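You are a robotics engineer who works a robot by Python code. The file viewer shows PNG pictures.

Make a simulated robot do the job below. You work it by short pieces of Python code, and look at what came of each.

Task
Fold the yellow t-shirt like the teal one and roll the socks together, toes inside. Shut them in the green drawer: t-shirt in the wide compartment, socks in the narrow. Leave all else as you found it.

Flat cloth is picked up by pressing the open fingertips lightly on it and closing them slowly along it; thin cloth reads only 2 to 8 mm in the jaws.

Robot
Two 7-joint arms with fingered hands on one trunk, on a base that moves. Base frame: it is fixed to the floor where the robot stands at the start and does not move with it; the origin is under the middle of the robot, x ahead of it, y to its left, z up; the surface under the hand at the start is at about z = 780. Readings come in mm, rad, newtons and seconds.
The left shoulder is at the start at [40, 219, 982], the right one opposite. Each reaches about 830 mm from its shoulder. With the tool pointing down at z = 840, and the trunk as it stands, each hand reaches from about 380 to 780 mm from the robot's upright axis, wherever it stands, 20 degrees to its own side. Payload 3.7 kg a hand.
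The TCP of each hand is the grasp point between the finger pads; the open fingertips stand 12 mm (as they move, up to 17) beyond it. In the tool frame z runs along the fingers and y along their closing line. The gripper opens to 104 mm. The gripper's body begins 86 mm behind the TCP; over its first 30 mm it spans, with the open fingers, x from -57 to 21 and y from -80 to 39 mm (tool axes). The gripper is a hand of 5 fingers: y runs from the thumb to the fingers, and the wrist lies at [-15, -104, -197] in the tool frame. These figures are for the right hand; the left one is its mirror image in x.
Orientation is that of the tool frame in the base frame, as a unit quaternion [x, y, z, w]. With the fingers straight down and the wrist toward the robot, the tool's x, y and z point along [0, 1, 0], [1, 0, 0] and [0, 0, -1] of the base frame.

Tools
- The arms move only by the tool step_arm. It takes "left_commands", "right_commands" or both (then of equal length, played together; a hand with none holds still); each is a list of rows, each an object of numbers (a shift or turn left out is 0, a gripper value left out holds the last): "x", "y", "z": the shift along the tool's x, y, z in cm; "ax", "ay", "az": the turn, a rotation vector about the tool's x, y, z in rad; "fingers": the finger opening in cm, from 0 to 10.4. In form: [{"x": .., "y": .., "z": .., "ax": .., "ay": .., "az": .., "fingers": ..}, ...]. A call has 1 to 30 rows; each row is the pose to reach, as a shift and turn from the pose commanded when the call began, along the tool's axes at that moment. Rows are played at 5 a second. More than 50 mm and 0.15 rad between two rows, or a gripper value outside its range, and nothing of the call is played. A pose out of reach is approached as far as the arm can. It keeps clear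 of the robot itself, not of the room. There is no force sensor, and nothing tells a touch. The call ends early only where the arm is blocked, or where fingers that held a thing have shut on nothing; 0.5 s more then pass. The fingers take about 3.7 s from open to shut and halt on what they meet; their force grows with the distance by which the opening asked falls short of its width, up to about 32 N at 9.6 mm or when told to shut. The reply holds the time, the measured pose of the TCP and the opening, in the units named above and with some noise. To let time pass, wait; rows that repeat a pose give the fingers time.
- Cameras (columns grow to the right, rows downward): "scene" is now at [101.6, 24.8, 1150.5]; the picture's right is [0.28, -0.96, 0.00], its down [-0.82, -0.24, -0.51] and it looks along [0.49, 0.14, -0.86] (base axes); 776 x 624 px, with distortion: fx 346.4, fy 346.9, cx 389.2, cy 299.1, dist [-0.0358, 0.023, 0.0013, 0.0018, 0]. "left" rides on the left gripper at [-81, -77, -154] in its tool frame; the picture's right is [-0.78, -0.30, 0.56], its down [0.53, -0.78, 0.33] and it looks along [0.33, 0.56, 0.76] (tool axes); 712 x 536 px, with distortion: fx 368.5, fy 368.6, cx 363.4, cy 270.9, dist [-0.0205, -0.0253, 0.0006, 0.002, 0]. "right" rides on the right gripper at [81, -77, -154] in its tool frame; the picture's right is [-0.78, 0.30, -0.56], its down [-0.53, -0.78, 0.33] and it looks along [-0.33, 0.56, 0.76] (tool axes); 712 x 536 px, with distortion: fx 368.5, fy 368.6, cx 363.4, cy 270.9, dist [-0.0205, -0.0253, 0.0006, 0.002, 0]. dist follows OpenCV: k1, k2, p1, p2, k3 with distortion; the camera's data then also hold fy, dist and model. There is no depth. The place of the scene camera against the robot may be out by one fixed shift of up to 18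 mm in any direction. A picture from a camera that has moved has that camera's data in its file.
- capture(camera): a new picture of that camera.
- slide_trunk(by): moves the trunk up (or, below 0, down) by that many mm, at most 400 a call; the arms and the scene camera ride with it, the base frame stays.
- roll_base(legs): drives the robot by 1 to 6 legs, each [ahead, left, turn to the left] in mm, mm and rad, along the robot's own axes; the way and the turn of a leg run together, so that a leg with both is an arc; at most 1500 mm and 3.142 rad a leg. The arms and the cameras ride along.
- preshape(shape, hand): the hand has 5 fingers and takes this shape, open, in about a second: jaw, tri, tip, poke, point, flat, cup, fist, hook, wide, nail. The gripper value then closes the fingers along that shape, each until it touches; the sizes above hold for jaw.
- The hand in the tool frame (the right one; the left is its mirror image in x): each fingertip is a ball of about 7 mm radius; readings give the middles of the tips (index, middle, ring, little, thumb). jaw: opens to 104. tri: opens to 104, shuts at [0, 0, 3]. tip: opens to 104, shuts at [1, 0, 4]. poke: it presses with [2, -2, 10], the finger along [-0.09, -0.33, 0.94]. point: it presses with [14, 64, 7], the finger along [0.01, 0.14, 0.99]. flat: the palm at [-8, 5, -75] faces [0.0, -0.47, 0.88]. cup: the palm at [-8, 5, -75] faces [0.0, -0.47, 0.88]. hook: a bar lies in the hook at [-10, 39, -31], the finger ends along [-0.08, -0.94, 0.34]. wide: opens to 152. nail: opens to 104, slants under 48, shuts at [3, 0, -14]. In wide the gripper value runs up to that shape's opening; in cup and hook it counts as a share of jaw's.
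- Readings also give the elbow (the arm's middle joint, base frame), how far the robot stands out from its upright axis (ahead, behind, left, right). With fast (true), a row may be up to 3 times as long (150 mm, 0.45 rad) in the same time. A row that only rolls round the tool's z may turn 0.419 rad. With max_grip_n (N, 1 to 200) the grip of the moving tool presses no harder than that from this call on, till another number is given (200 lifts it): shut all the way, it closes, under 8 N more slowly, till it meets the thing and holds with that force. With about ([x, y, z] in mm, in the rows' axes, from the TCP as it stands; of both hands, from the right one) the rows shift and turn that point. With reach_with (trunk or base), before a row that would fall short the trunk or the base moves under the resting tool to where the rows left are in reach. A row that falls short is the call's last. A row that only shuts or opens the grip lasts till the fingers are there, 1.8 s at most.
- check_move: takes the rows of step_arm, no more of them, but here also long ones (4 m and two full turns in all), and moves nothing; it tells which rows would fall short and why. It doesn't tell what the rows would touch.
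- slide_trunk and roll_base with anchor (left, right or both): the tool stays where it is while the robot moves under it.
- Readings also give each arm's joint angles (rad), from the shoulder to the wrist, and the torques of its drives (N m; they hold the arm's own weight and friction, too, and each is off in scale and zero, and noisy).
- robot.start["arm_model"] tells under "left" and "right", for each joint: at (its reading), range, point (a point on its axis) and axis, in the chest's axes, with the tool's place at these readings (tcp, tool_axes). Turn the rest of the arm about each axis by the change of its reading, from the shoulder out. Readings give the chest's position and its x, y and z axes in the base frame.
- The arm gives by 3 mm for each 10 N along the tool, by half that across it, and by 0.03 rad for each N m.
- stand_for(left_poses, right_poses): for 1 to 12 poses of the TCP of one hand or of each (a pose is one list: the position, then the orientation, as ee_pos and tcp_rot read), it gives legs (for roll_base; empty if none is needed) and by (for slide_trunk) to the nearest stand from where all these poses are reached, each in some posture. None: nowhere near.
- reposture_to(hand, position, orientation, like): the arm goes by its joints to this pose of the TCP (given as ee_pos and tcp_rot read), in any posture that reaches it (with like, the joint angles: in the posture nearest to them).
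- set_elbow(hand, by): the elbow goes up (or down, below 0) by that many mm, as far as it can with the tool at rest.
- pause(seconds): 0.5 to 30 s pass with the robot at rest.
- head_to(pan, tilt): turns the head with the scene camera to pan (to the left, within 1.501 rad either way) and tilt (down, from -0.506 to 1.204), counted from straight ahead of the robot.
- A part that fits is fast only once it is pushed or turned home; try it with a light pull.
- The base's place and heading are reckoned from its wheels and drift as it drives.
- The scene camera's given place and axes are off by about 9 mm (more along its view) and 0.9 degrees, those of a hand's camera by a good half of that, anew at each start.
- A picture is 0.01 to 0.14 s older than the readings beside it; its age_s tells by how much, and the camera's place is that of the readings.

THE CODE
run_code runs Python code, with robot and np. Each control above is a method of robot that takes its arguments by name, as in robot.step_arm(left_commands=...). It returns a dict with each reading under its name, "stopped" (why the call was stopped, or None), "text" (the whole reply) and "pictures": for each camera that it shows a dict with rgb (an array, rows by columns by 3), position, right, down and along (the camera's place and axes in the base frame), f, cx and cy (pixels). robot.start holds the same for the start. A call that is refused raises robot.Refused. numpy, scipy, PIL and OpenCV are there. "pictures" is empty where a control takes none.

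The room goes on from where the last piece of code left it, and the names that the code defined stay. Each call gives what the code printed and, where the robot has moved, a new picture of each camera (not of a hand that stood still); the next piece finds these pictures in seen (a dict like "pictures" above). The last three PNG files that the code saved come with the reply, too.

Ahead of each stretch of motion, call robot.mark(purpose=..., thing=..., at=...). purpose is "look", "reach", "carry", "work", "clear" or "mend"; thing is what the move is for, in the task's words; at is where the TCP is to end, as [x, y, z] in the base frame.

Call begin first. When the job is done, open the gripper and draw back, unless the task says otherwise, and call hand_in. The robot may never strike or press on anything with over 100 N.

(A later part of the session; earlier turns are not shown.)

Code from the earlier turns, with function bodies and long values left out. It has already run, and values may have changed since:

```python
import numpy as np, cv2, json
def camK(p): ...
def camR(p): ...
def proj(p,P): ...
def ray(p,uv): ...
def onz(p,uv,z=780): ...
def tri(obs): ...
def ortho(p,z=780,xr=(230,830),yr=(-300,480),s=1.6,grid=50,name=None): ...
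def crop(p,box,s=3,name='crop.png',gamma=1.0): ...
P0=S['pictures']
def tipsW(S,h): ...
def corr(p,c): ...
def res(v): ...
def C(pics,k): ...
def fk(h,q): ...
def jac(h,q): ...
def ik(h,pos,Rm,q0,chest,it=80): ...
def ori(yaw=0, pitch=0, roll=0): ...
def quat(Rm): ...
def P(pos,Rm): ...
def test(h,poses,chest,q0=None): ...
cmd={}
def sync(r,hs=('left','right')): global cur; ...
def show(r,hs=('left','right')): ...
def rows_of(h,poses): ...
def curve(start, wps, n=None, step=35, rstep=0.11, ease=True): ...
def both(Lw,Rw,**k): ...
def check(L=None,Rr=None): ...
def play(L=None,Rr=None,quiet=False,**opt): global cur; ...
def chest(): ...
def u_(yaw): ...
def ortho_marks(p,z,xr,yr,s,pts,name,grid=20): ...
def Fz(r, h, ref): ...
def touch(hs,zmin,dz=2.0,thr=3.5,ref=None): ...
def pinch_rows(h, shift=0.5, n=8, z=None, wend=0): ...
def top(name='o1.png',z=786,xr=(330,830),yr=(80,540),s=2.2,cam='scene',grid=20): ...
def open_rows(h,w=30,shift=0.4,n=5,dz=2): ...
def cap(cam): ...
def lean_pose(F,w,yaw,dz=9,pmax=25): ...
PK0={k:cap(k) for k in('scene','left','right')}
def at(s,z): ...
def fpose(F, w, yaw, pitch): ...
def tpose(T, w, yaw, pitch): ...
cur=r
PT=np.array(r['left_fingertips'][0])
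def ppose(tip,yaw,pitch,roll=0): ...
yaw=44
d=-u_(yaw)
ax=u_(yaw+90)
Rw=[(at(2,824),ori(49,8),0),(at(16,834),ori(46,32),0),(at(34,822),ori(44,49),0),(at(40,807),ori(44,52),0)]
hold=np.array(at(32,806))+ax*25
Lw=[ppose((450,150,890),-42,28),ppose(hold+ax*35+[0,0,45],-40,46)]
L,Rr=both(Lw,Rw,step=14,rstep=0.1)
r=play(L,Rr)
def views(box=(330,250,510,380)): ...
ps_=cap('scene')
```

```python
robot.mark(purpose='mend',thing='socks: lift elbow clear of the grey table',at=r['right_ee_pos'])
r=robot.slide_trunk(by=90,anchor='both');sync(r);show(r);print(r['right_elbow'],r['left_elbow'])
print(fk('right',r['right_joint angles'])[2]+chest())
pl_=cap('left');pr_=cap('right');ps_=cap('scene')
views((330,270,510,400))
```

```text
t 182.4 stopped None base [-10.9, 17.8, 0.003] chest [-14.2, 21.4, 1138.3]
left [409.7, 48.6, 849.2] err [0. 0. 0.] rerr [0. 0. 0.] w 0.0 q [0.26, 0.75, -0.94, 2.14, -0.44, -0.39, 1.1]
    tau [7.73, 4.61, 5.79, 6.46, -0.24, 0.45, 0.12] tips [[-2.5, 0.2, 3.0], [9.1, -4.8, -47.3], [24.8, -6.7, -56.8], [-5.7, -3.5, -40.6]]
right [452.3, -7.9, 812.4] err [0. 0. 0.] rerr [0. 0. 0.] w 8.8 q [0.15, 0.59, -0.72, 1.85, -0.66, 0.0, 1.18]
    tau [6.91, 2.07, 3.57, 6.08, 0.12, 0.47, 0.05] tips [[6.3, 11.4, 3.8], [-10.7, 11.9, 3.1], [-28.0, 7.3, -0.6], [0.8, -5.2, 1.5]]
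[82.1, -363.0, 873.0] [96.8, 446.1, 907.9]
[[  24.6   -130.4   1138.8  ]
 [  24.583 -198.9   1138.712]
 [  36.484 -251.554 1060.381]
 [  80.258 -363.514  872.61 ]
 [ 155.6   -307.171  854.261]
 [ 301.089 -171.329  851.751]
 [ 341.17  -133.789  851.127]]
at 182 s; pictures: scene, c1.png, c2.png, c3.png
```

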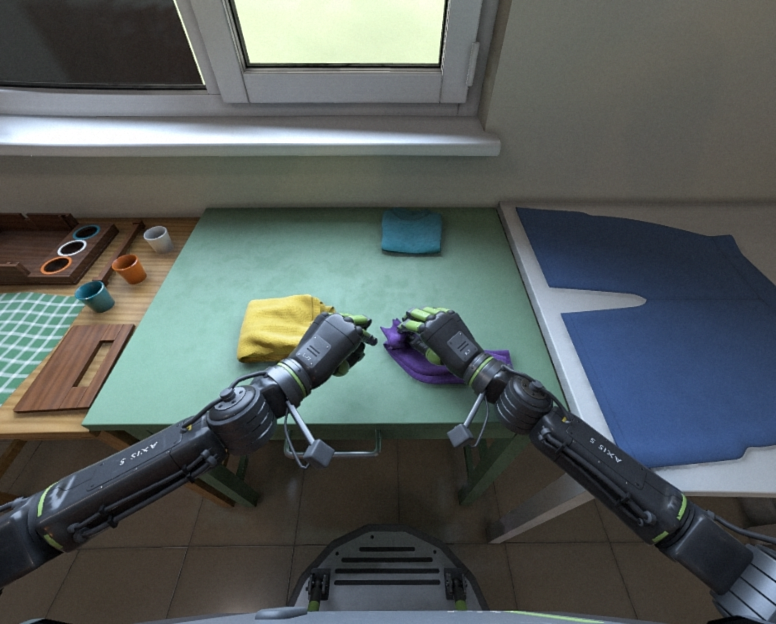

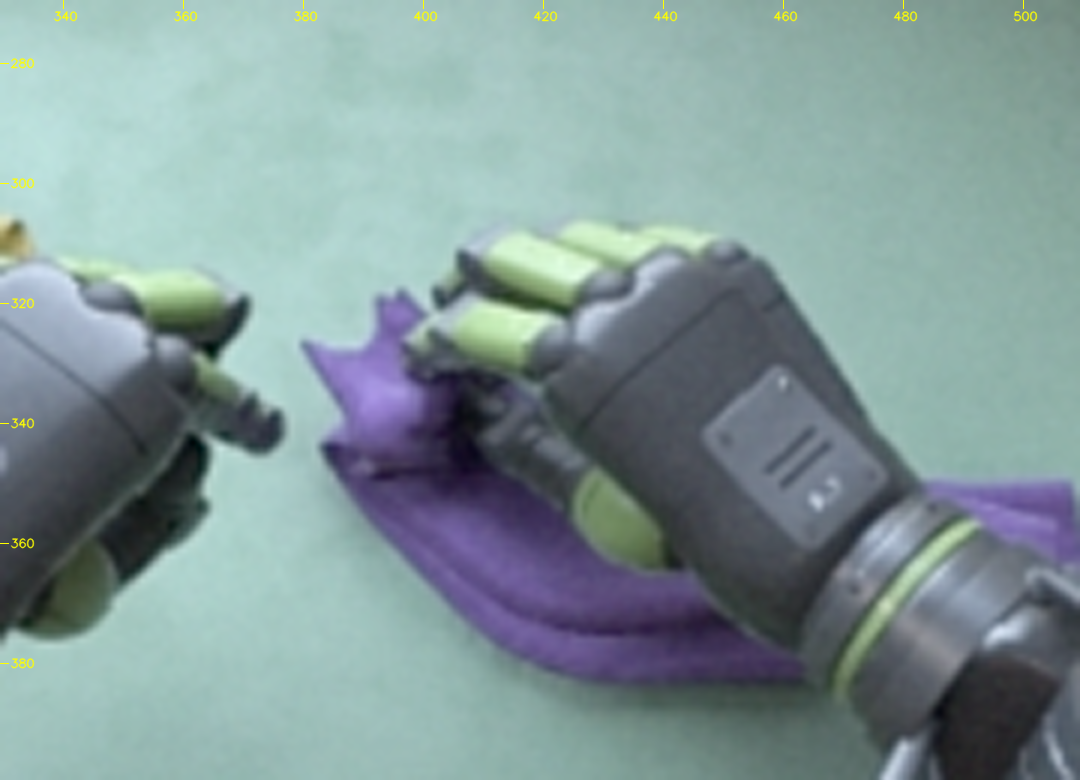

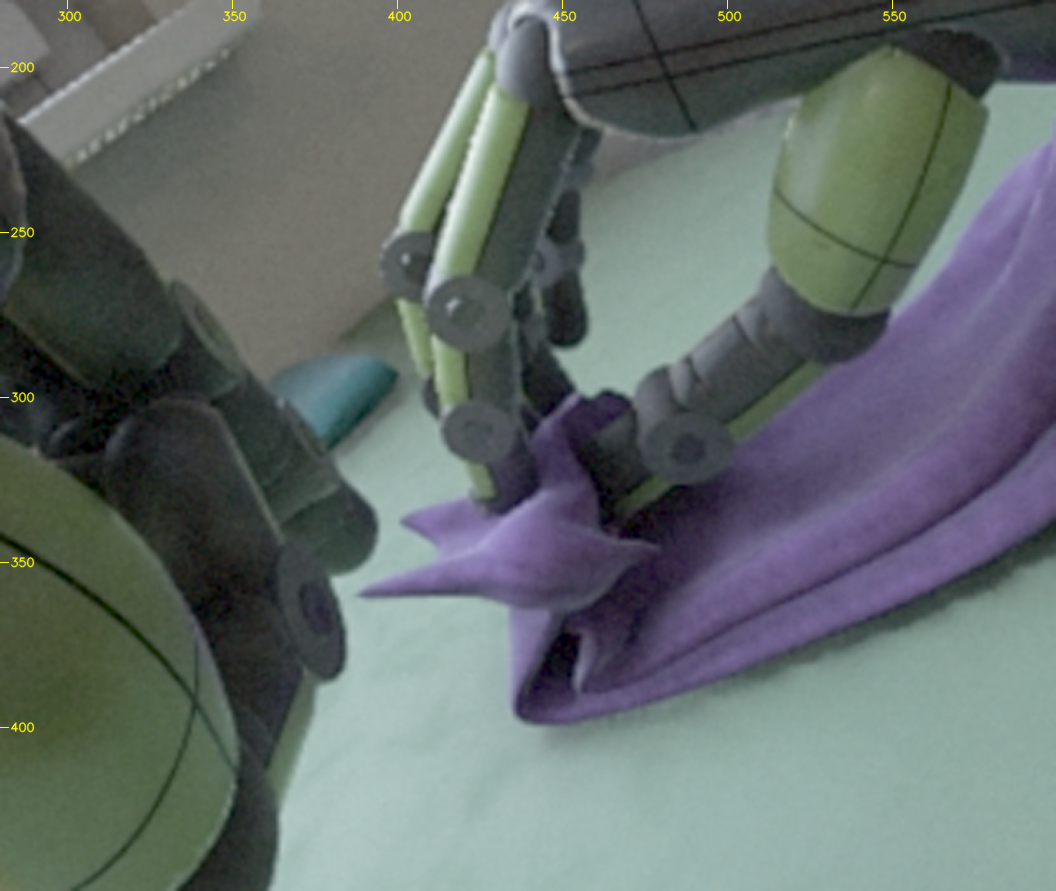

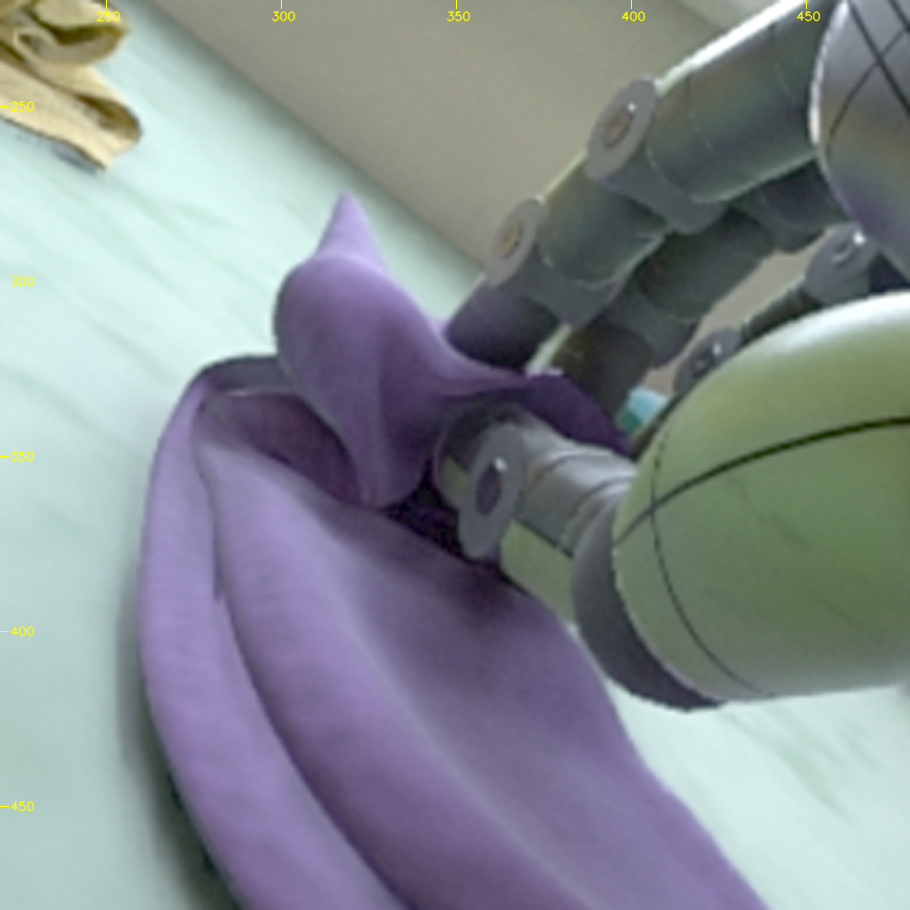

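```python
def loc(X,O=None,yw=None):
    O=cmd['right'][0] if O is None else O;yw=yaw if yw is None else yw
    v=np.array(X)-O;return 'fwd %.0f side %.0f z %.0f'%(v@-u_(yw),v@u_(yw+90),X[2])
for n,obs in [('fold',[(pl_,(440,396)),(ps_,(383,343)),(pr_,(279,326))]),('Ftip',[(pl_,(389,360)),(ps_,(380,326)),(pr_,(319,275))]),('mid',[(pl_,(401,338)),(ps_,(394,319))]),('ridge',[(pl_,(477,345)),(pr_,(327,365))]),('bump',[(pl_,(450,362)),(pr_,(300,305)),(ps_,(390,340))])]:
    X,e=tri(obs);print(n,X,e,loc(X))
```

```text
fold [445.   31.4 789. ] [6.5, 5.0, 2.1] fwd -22 side 33 z 789
Ftip [460.2  37.8 821.7] [5.1, 3.6, 2.2] fwd -37 side 27 z 822
mid [485.   12.4 814.2] [1.8, 1.8] fwd -38 side -8 z 814
ridge [429.9  -7.4 797. ] [0.8, 0.8] fwd 16 side 16 z 797
bump [434.1  19.4 807.9] [9.5, 3.8, 8.4] fwd -6 side 32 z 808
at 182 s; pictures: none, as the robot has not moved
```

```python
PT=np.array(r['left_fingertips'][0])
X,e=tri([(pr_,(293,190)),(ps_,(374,340.5))]);print(X,e,tipsW(r,'left')[0])
p0=cmd['right'][0].copy()
hold=np.array(at(0,803))+ax*25
L,Rr=both([ppose(hold+ax*8+[0,0,24],-40,46),ppose(hold,-40,46)],[(at(0,808),ori(44,48),0),(at(0,805),ori(44,46),0)],step=10)
t=check(L,Rr)
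if t.startswith('every'):
    r=play(L,Rr);views((330,270,510,400))
```

```text
[411.8  48.4 852.1] [1.0, 1.0] [409.844  45.197 847.279]
every row is in reach
left fingertips at the last pose, as now bent (base frame): [[436.0, 12.0, 803.0], [413.0, 45.0, 835.0], [417.0, 63.0, 839.0], [421.0, 76.0, 842.0], [408.0, 31.0, 831.0]]
right fingertips at the last pose, as now bent (base frame): [[457.0, 5.0, 811.0], [468.0, -7.0, 812.0], [476.0, -23.0, 810.0], [482.0, -39.0, 820.0], [451.0, -8.0, 801.0]]
t 185.0 stopped None base [-10.9, 17.8, 0.003] chest [-13.9, 21.0, 1138.3]
left [435.9, 14.2, 805.3] err [1.1 0.7 0.4] rerr [ 0.001 -0.001 -0.004] w 0.0 q [0.26, 0.58, -0.94, 1.93, -0.5, -0.31, 1.06]
    tau [8.19, 2.32, 5.64, 6.38, -0.2, 0.55, 0.15] tips [[-2.5, 0.2, 3.0], [9.1, -4.8, -47.3], [24.8, -6.7, -56.8], [-5.7, -3.5, -40.6]]
right [453.7, -6.6, 805.4] err [1.4 1.3 0.4] rerr [ 0.005 -0.001 -0.   ] w 8.8 q [0.33, 0.7, -0.94, 1.88, -0.55, -0.15, 1.23]
    tau [7.6, 1.91, 4.09, 5.04, -0.04, 0.49, -0.03] tips [[6.3, 11.4, 3.8], [-10.7, 11.9, 3.1], [-28.0, 7.3, -0.6], [0.8, -5.2, 1.5]]
at 185 s; pictures: scene, right, left, c1.png, c2.png, c3.png
```

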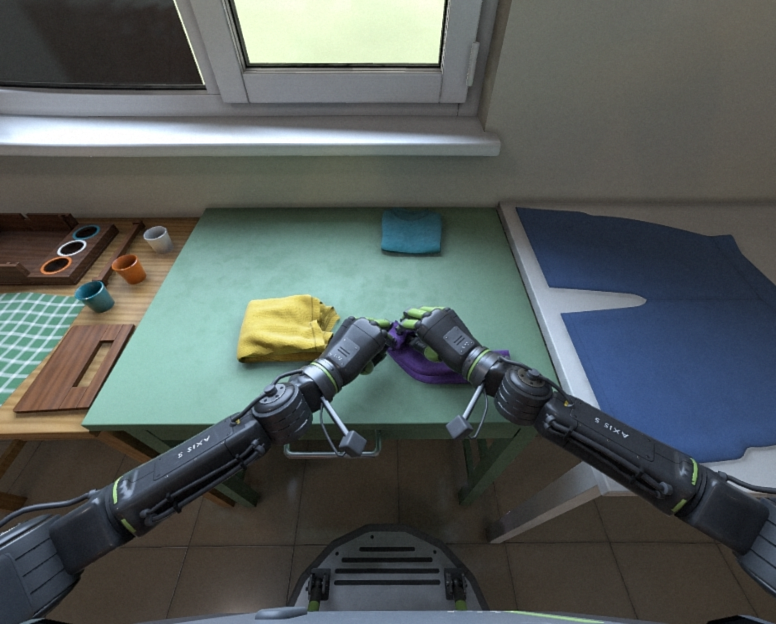

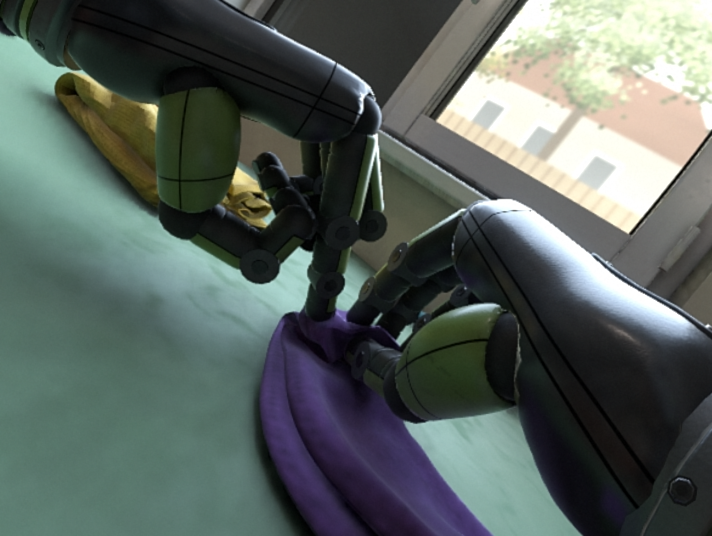

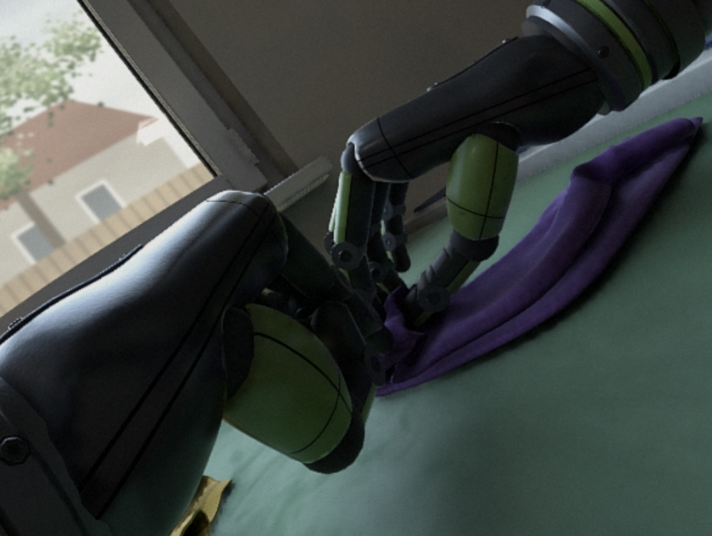

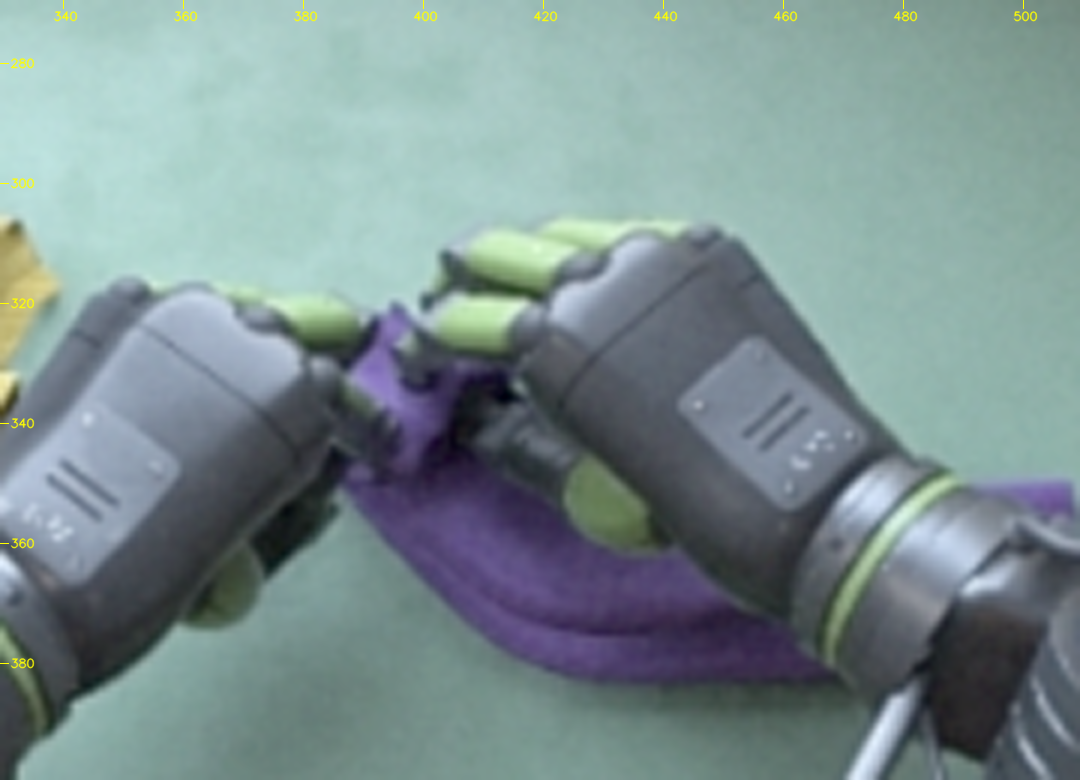

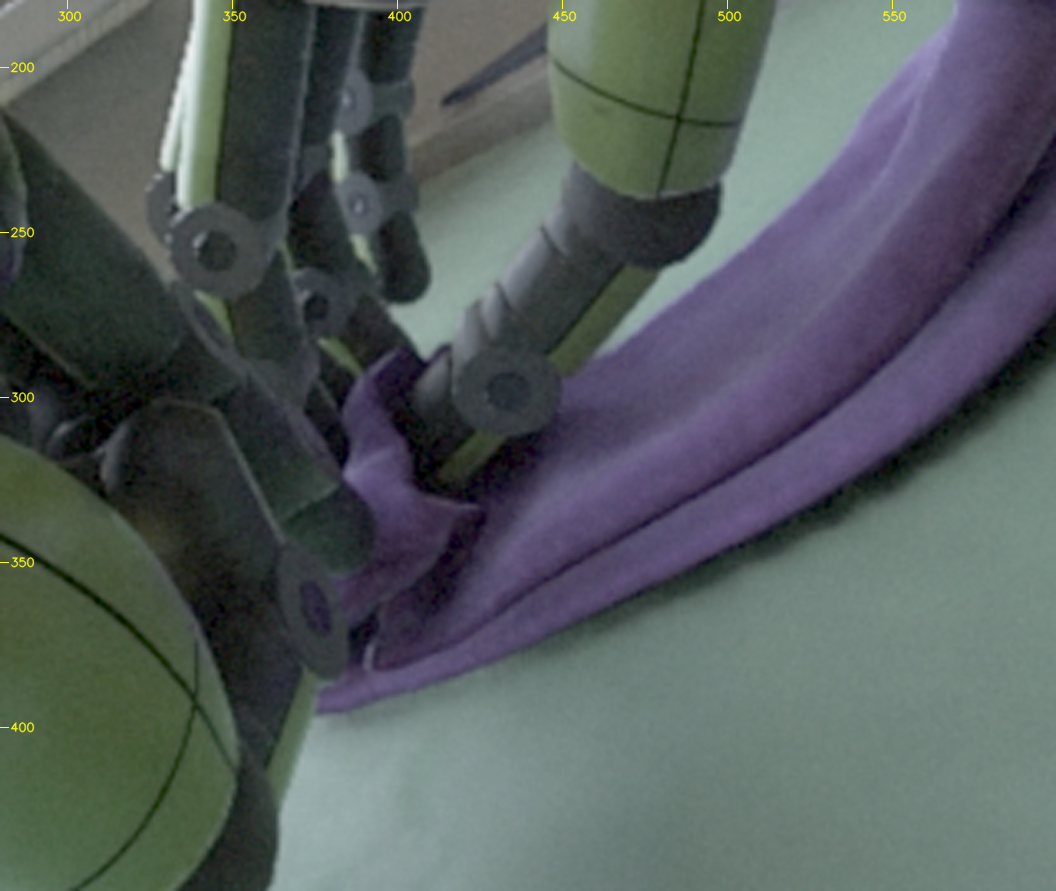

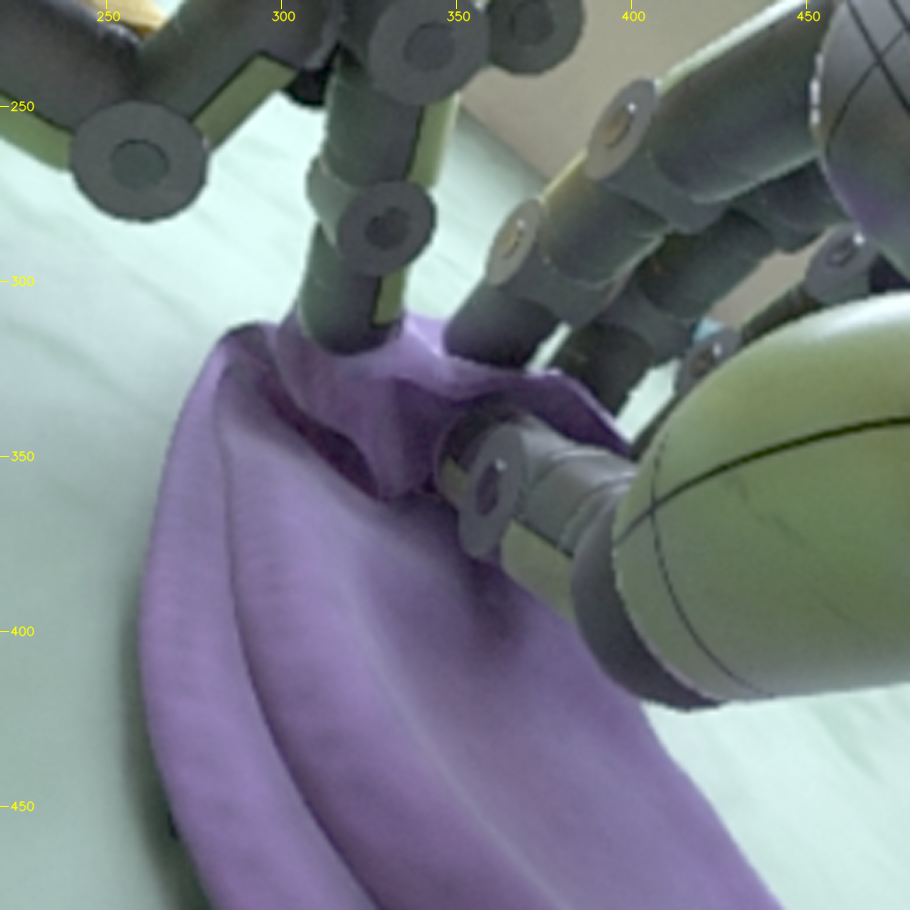

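```python
def at3(s,a,z): return np.array(at(s,z))+ax*a
L=curve(cmd['left'],[ppose(hold+[0,0,-6]-ax*1,-40,51)],n=2)
r=play(L,quiet=True)
T0=cmd['right'][0]+cmd['right'][1]@np.array([0,-5.5,1.5])
Rr=[tpose(T0+d*1.5*i+[0,0,0.5*i],w,44,46) for i,w in enumerate((14,20,26),1)]
Rr+=curve(Rr[-1],[tpose(T0+d*20-ax*3+[0,0,8],30,44,38),(at3(5,-8,838),ori(44,10),36),(at3(-25,-8,838),ori(44,-35),36)],step=14,rstep=0.12)
t=check(None,Rr)
if t.startswith('every'):
    r=play(None,Rr);views((330,270,510,400))
```

```text
every row is in reach
right fingertips at the last pose, as now bent (base frame): [[478.0, 15.0, 828.0], [490.0, 3.0, 829.0], [500.0, -11.0, 834.0], [517.0, -16.0, 843.0], [473.0, 2.0, 840.0]]
t 190.6 stopped None base [-10.9, 17.8, 0.003] chest [-12.7, 21.9, 1141.9]
right [476.9, 5.2, 838.4] err [1.1 1.5 0.4] rerr [ 0.004 -0.001 -0.001] w 35.2 q [1.57, 0.14, -1.86, 1.18, 1.67, -1.26, 0.27]
    tau [16.06, -0.57, 5.74, -0.36, 0.01, 0.26, 0.0] tips [[5.5, 25.3, 3.7], [-11.1, 24.8, 4.3], [-27.9, 24.7, 0.2], [0.5, -26.0, 2.8]]
at 191 s; pictures: scene, right, left, c1.png, c2.png, c3.png
```

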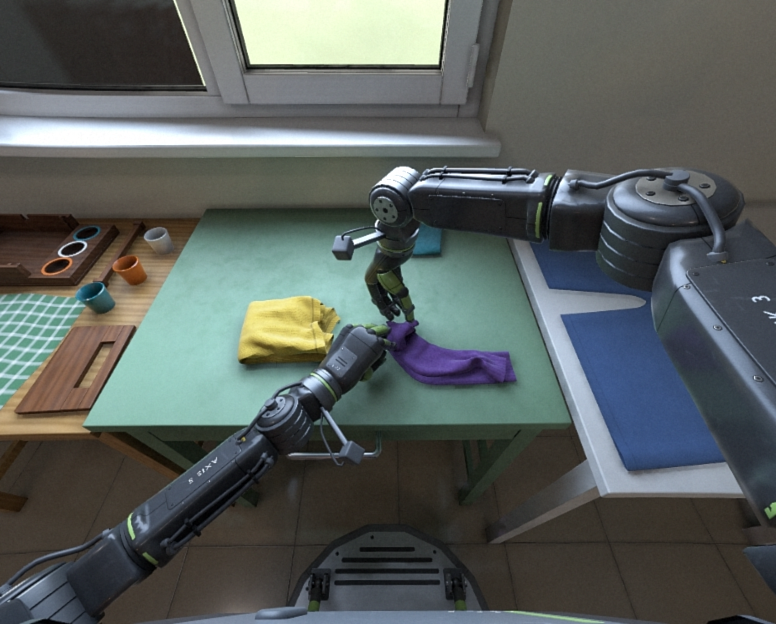

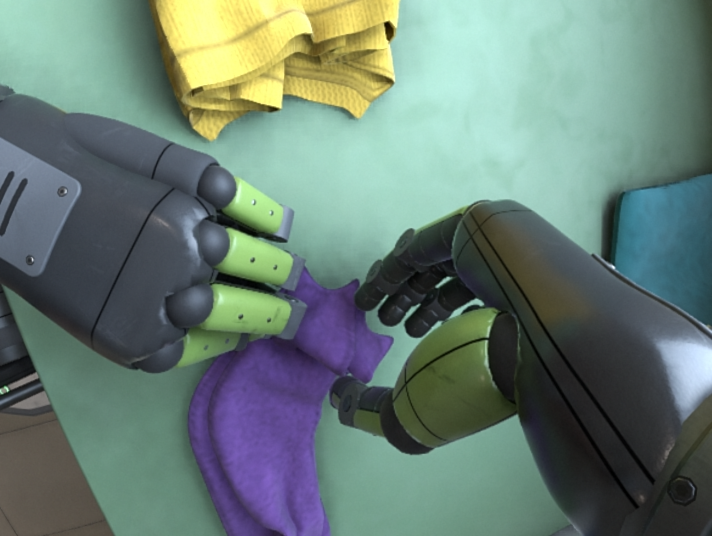

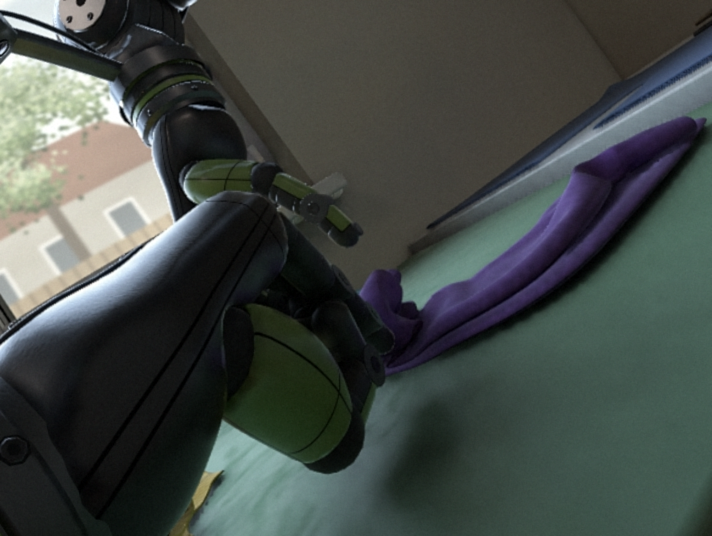

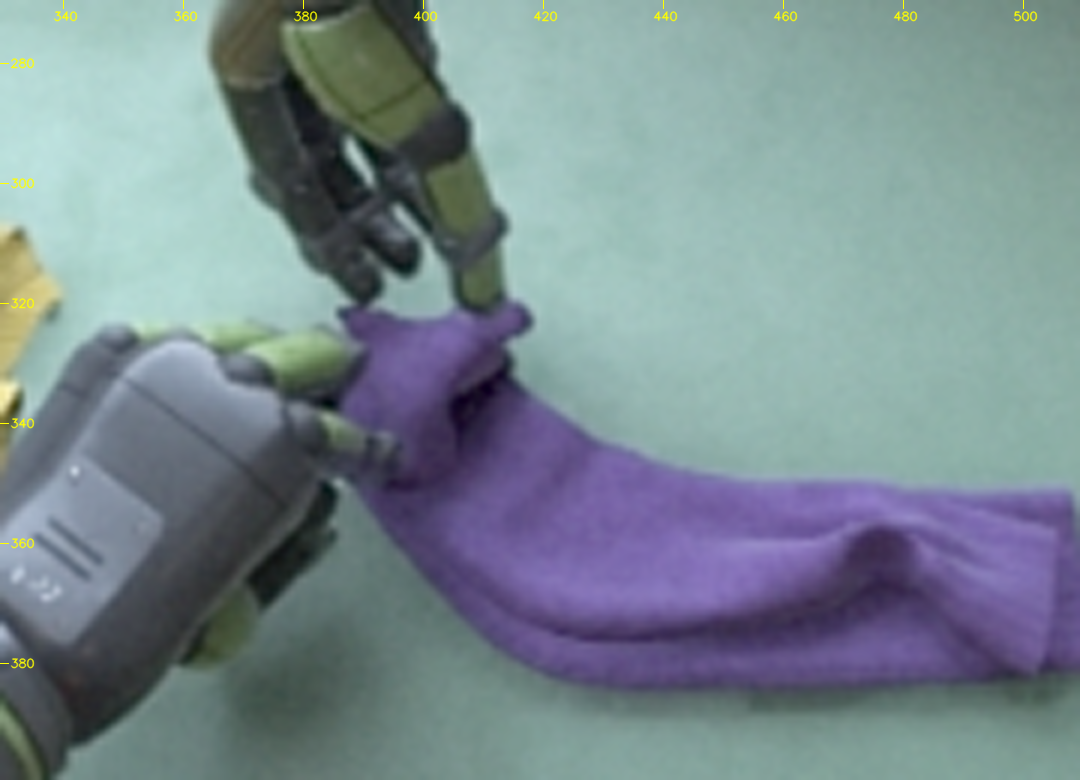

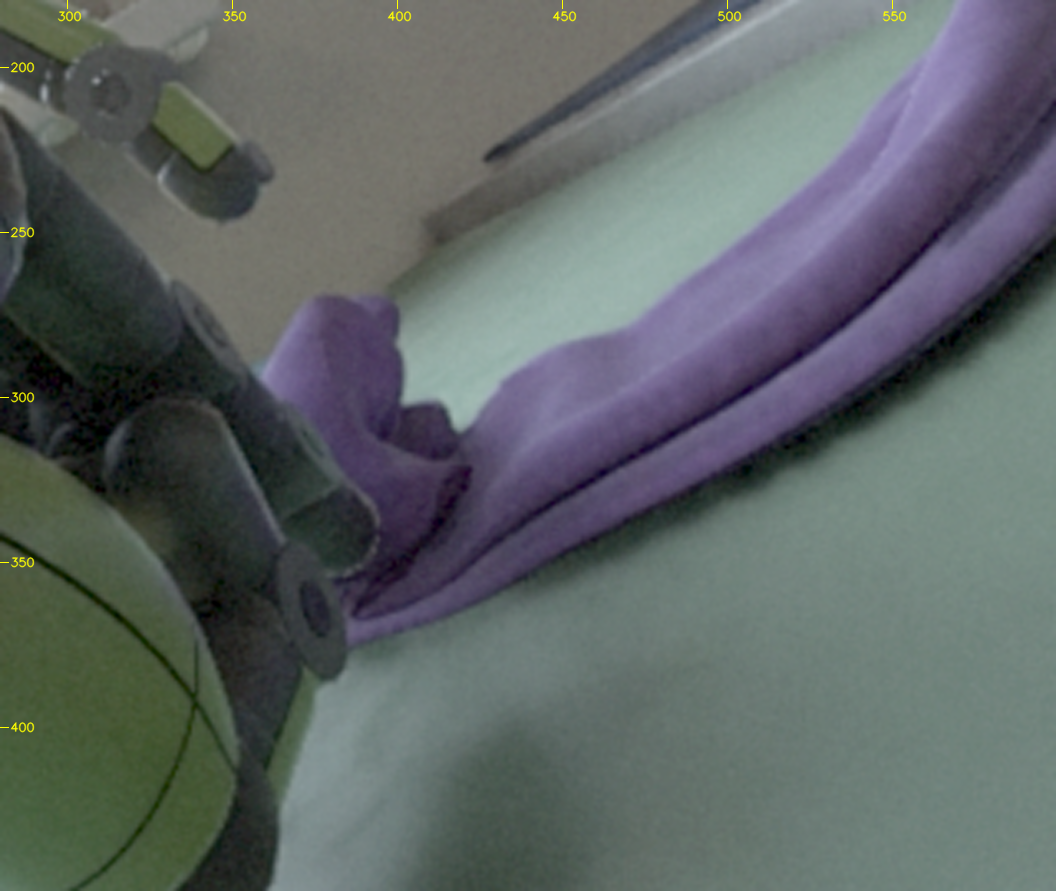

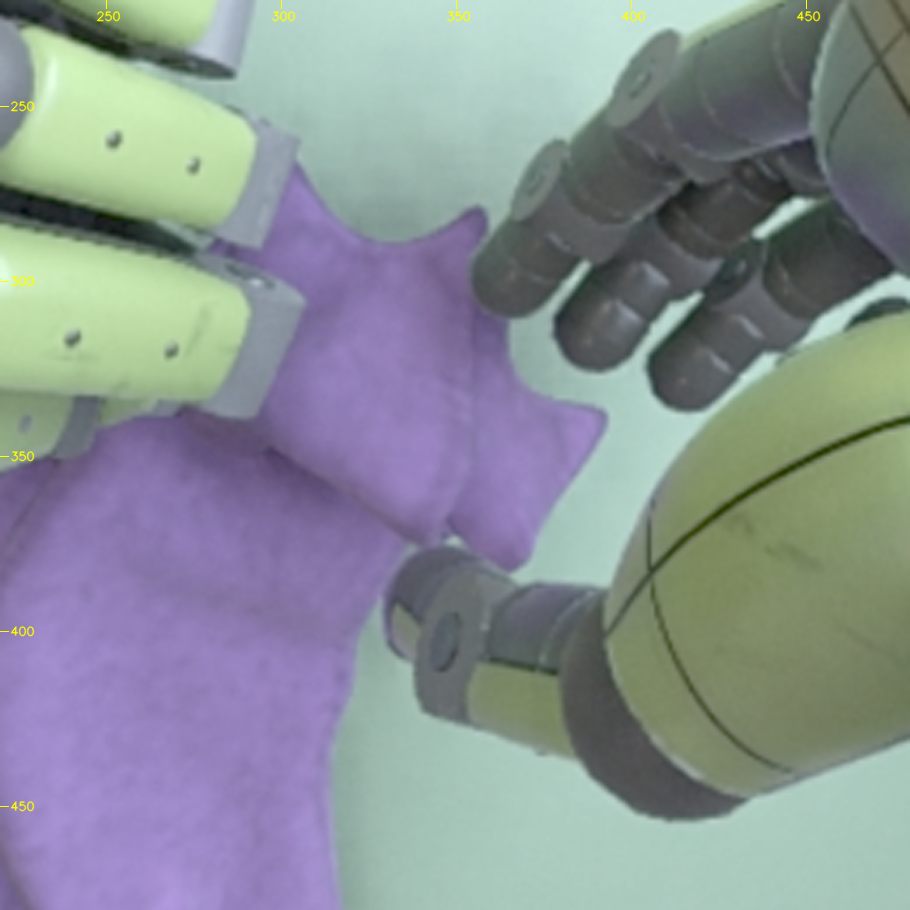

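```python
pl_=cap('left');pr_=cap('right');ps_=cap('scene')
for n,obs in [('mid',[(pr_,(356,280)),(ps_,(386,321))]),('Ntip',[(pr_,(393,339)),(ps_,(415,320))]),('Nridge',[(pr_,(367,382)),(ps_,(417.5,324))]),('Fridge',[(pr_,(342,375)),(ps_,(409,323)),(pl_,(378,270))]),('Fridge2',[(pr_,(342,375)),(pl_,(378,270))]),('Nridge2',[(pr_,(367,382)),(pl_,(394,270))])]:
    X,e=tri(obs);print(n,X,e,loc(X,p0))
for z in (790,800,810):
    print(z,[loc(x,p0) for x in onz(pr_,[(303,265),(330,289),(356,280),(368,330),(393,339)],z)])
print([loc(x,p0) for x in tipsW(cur,'right')],loc(tipsW(cur,'left')[0],p0))
```

```text
mid [484.7  29.5 813.6] [0.6, 0.6] fwd -49 side 4 z 814
Ntip [511.9 -26.8 780.2] [1.6, 1.6] fwd -30 side -55 z 780
Nridge [478.9 -29.6 815. ] [1.5, 1.5] fwd -4 side -34 z 815
Fridge [466.3 -16.6 825.7] [1.6, 6.2, 5.3] fwd -4 side -16 z 826
Fridge2 [464.7 -19.6 823. ] [1.6, 1.6] fwd -1 side -17 z 823
Nridge2 [479.1 -33.6 815.4] [2.6, 2.6] fwd -1 side -37 z 815
790 ['fwd -39 side 30 z 790', 'fwd -36 side 7 z 790', 'fwd -49 side -3 z 790', 'fwd -27 side -29 z 790', 'fwd -31 side -48 z 790']
800 ['fwd -40 side 32 z 800', 'fwd -37 side 10 z 800', 'fwd -49 side 0 z 800', 'fwd -28 side -24 z 800', 'fwd -32 side -42 z 800']
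810 ['fwd -40 side 34 z 810', 'fwd -37 side 13 z 810', 'fwd -49 side 4 z 810', 'fwd -29 side -20 z 810', 'fwd -33 side -37 z 810']
['fwd -45 side -2 z 821', 'fwd -45 side -19 z 821', 'fwd -47 side -36 z 824', 'fwd -56 side -50 z 832', 'fwd -4 side -7 z 851'] fwd -3 side 25 z 798
at 191 s; pictures: none, as the robot has not moved
```

```python
robot.mark(purpose='reach',thing='socks, toes',at=at3(-20,-7,813).tolist())
Rr=curve(cmd['right'],[fpose(at3(-64,-7,812),36,44,-44),fpose(at3(-60,-7,793),36,44,-48),fpose(at3(-40,-7,794),36,44,-48),fpose(at3(-27,-7,803),34,44,-48)],step=9)
t=check(None,Rr)
if t.startswith('every'):
    r=play(None,Rr);views((330,270,510,400))
```

```text
every row is in reach
right fingertips at the last pose, as now bent (base frame): [[474.0, 12.0, 803.0], [486.0, 0.0, 803.0], [500.0, -10.0, 805.0], [517.0, -13.0, 811.0], [454.0, -16.0, 841.0]]
t 193.2 stopped None base [-10.9, 17.8, 0.003] chest [-12.7, 22.2, 1140.8]
right [468.2, -2.4, 823.7] err [1.  0.9 0.2] rerr [0.002 0.    0.002] w 34.4 q [1.41, -0.0, -1.67, 0.88, 1.53, -1.58, 0.13]
    tau [16.45, -2.1, 4.58, 0.33, 0.17, -0.2, -0.08] tips [[6.0, 23.7, 4.3], [-10.7, 23.8, 4.8], [-27.9, 24.2, 0.5], [-0.7, -24.4, 3.0]]
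at 193 s; pictures: scene, right, c1.png, c2.png, c3.png
```

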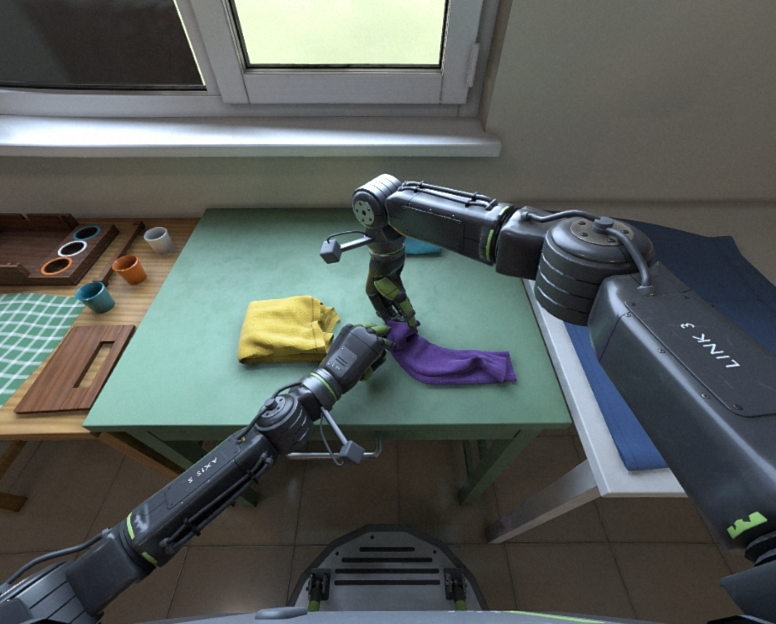

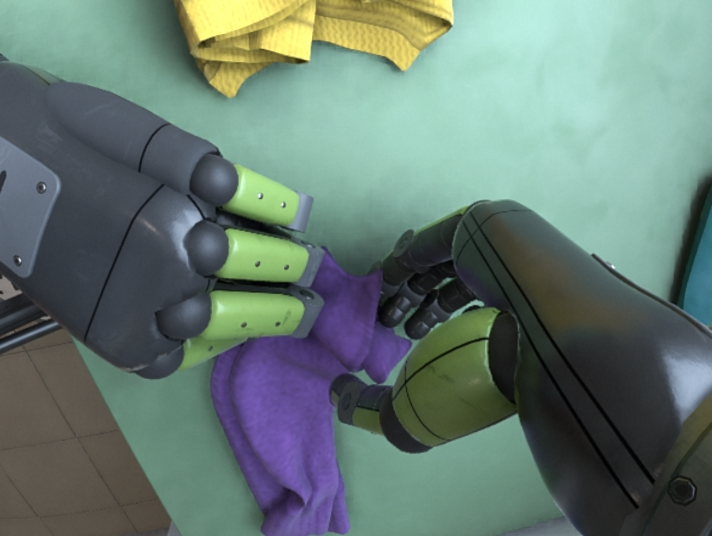

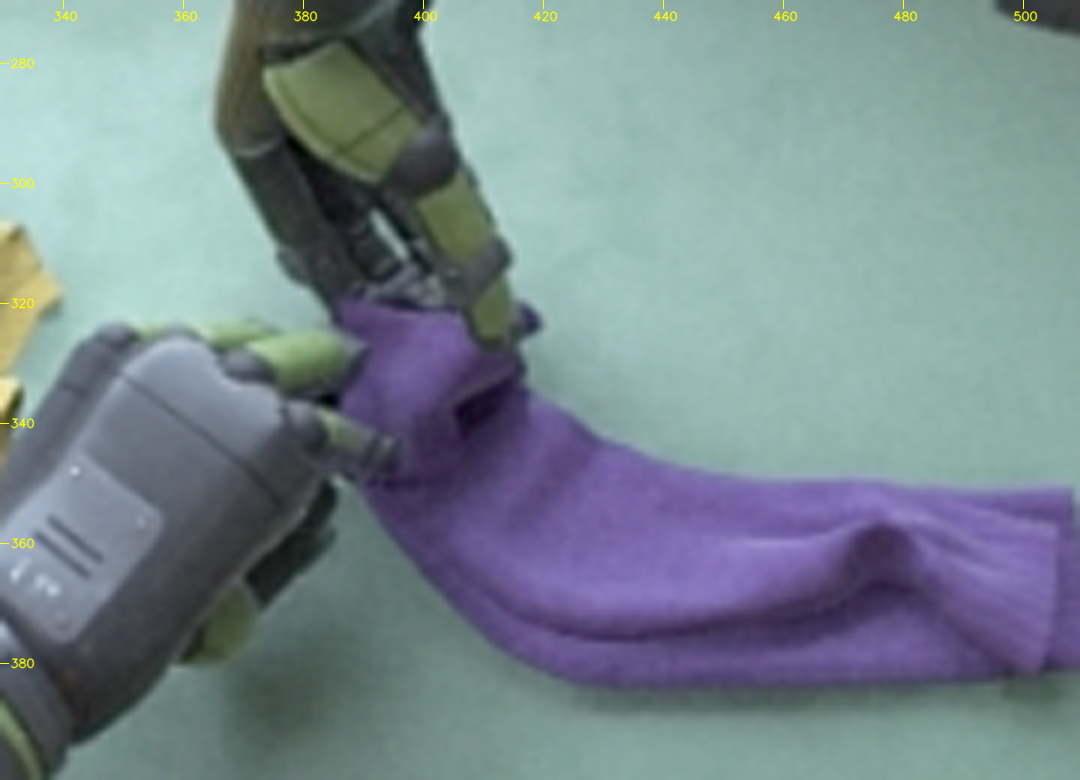

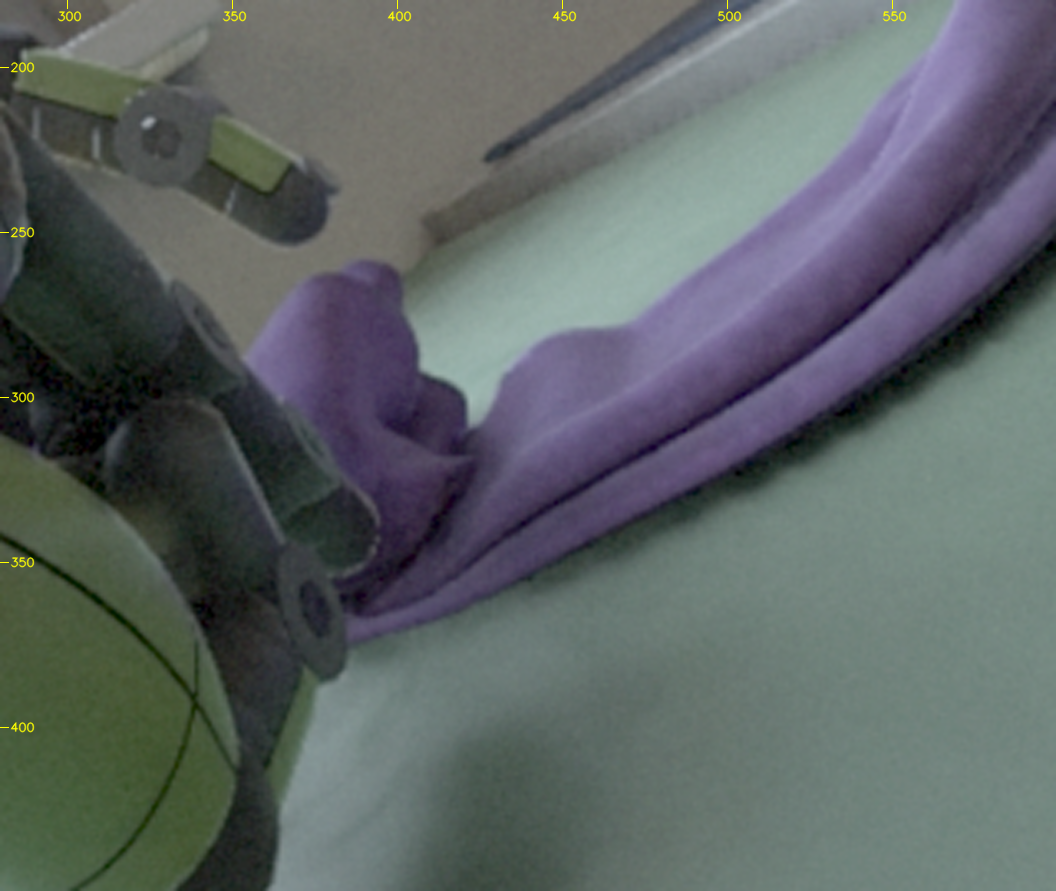

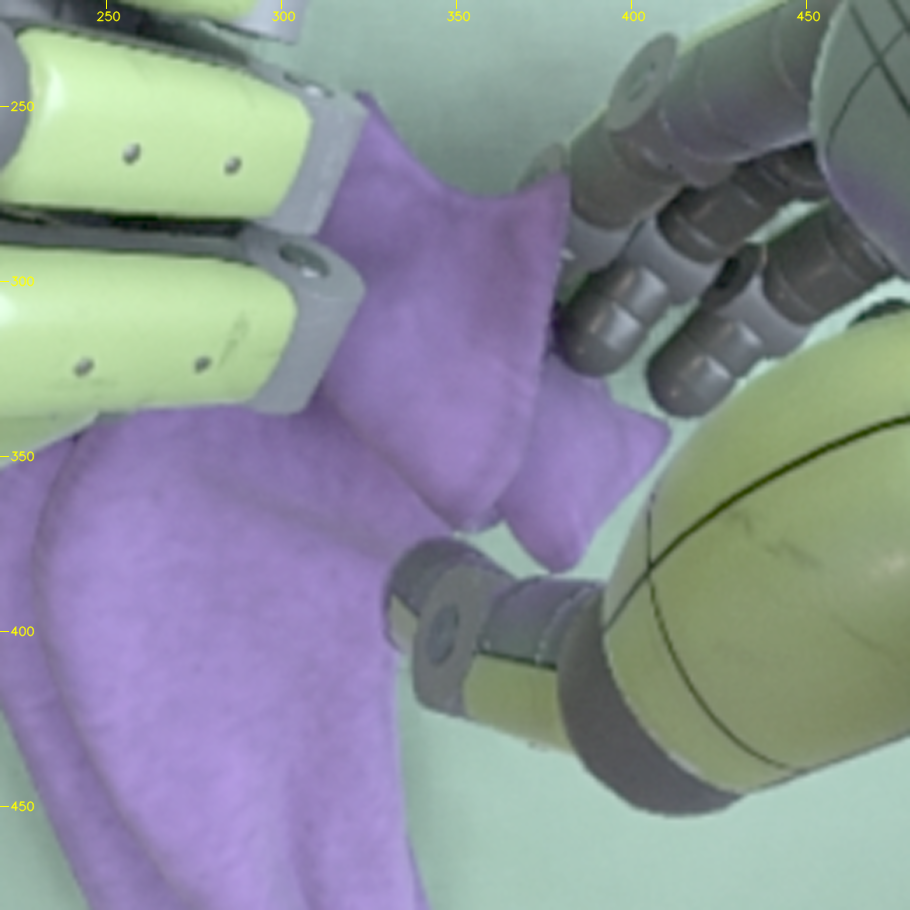

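```python
Rr=curve(cmd['right'],[fpose(at3(-40,-8,797),34,44,-48),fpose(at3(-42,-9,789.5),34,44,-47)],n=4)
Rr+=curve(Rr[-1],[fpose(at3(-26,-9,789.5),34,44,-47)],n=3)
Rr+=curve(Rr[-1],[fpose(at3(-23,-9,798),34,44,-48),fpose(at3(-19,-9,808),34,44,-48)],n=4)
t=check(None,Rr)
if t.startswith('every'):
    r=play(None,Rr);views((330,270,510,400))
```

```text
every row is in reach
right fingertips at the last pose, as now bent (base frame): [[469.0, 4.0, 808.0], [481.0, -8.0, 808.0], [495.0, -18.0, 811.0], [512.0, -20.0, 817.0], [450.0, -22.0, 845.0]]
t 195.8 stopped None base [-10.9, 17.8, 0.003] chest [-12.7, 22.2, 1140.8]
right [464.5, -8.9, 829.1] err [1.7 1.4 0.6] rerr [ 0.004 -0.003  0.002] w 34.4 q [1.41, 0.04, -1.65, 0.95, 1.52, -1.59, 0.16]
    tau [15.53, -0.95, 4.85, 0.85, -0.03, 0.02, 0.0] tips [[6.0, 23.7, 4.3], [-10.7, 23.8, 4.8], [-27.9, 24.2, 0.5], [-0.7, -24.4, 3.0]]
at 196 s; pictures: scene, right, c1.png, c2.png, c3.png
```

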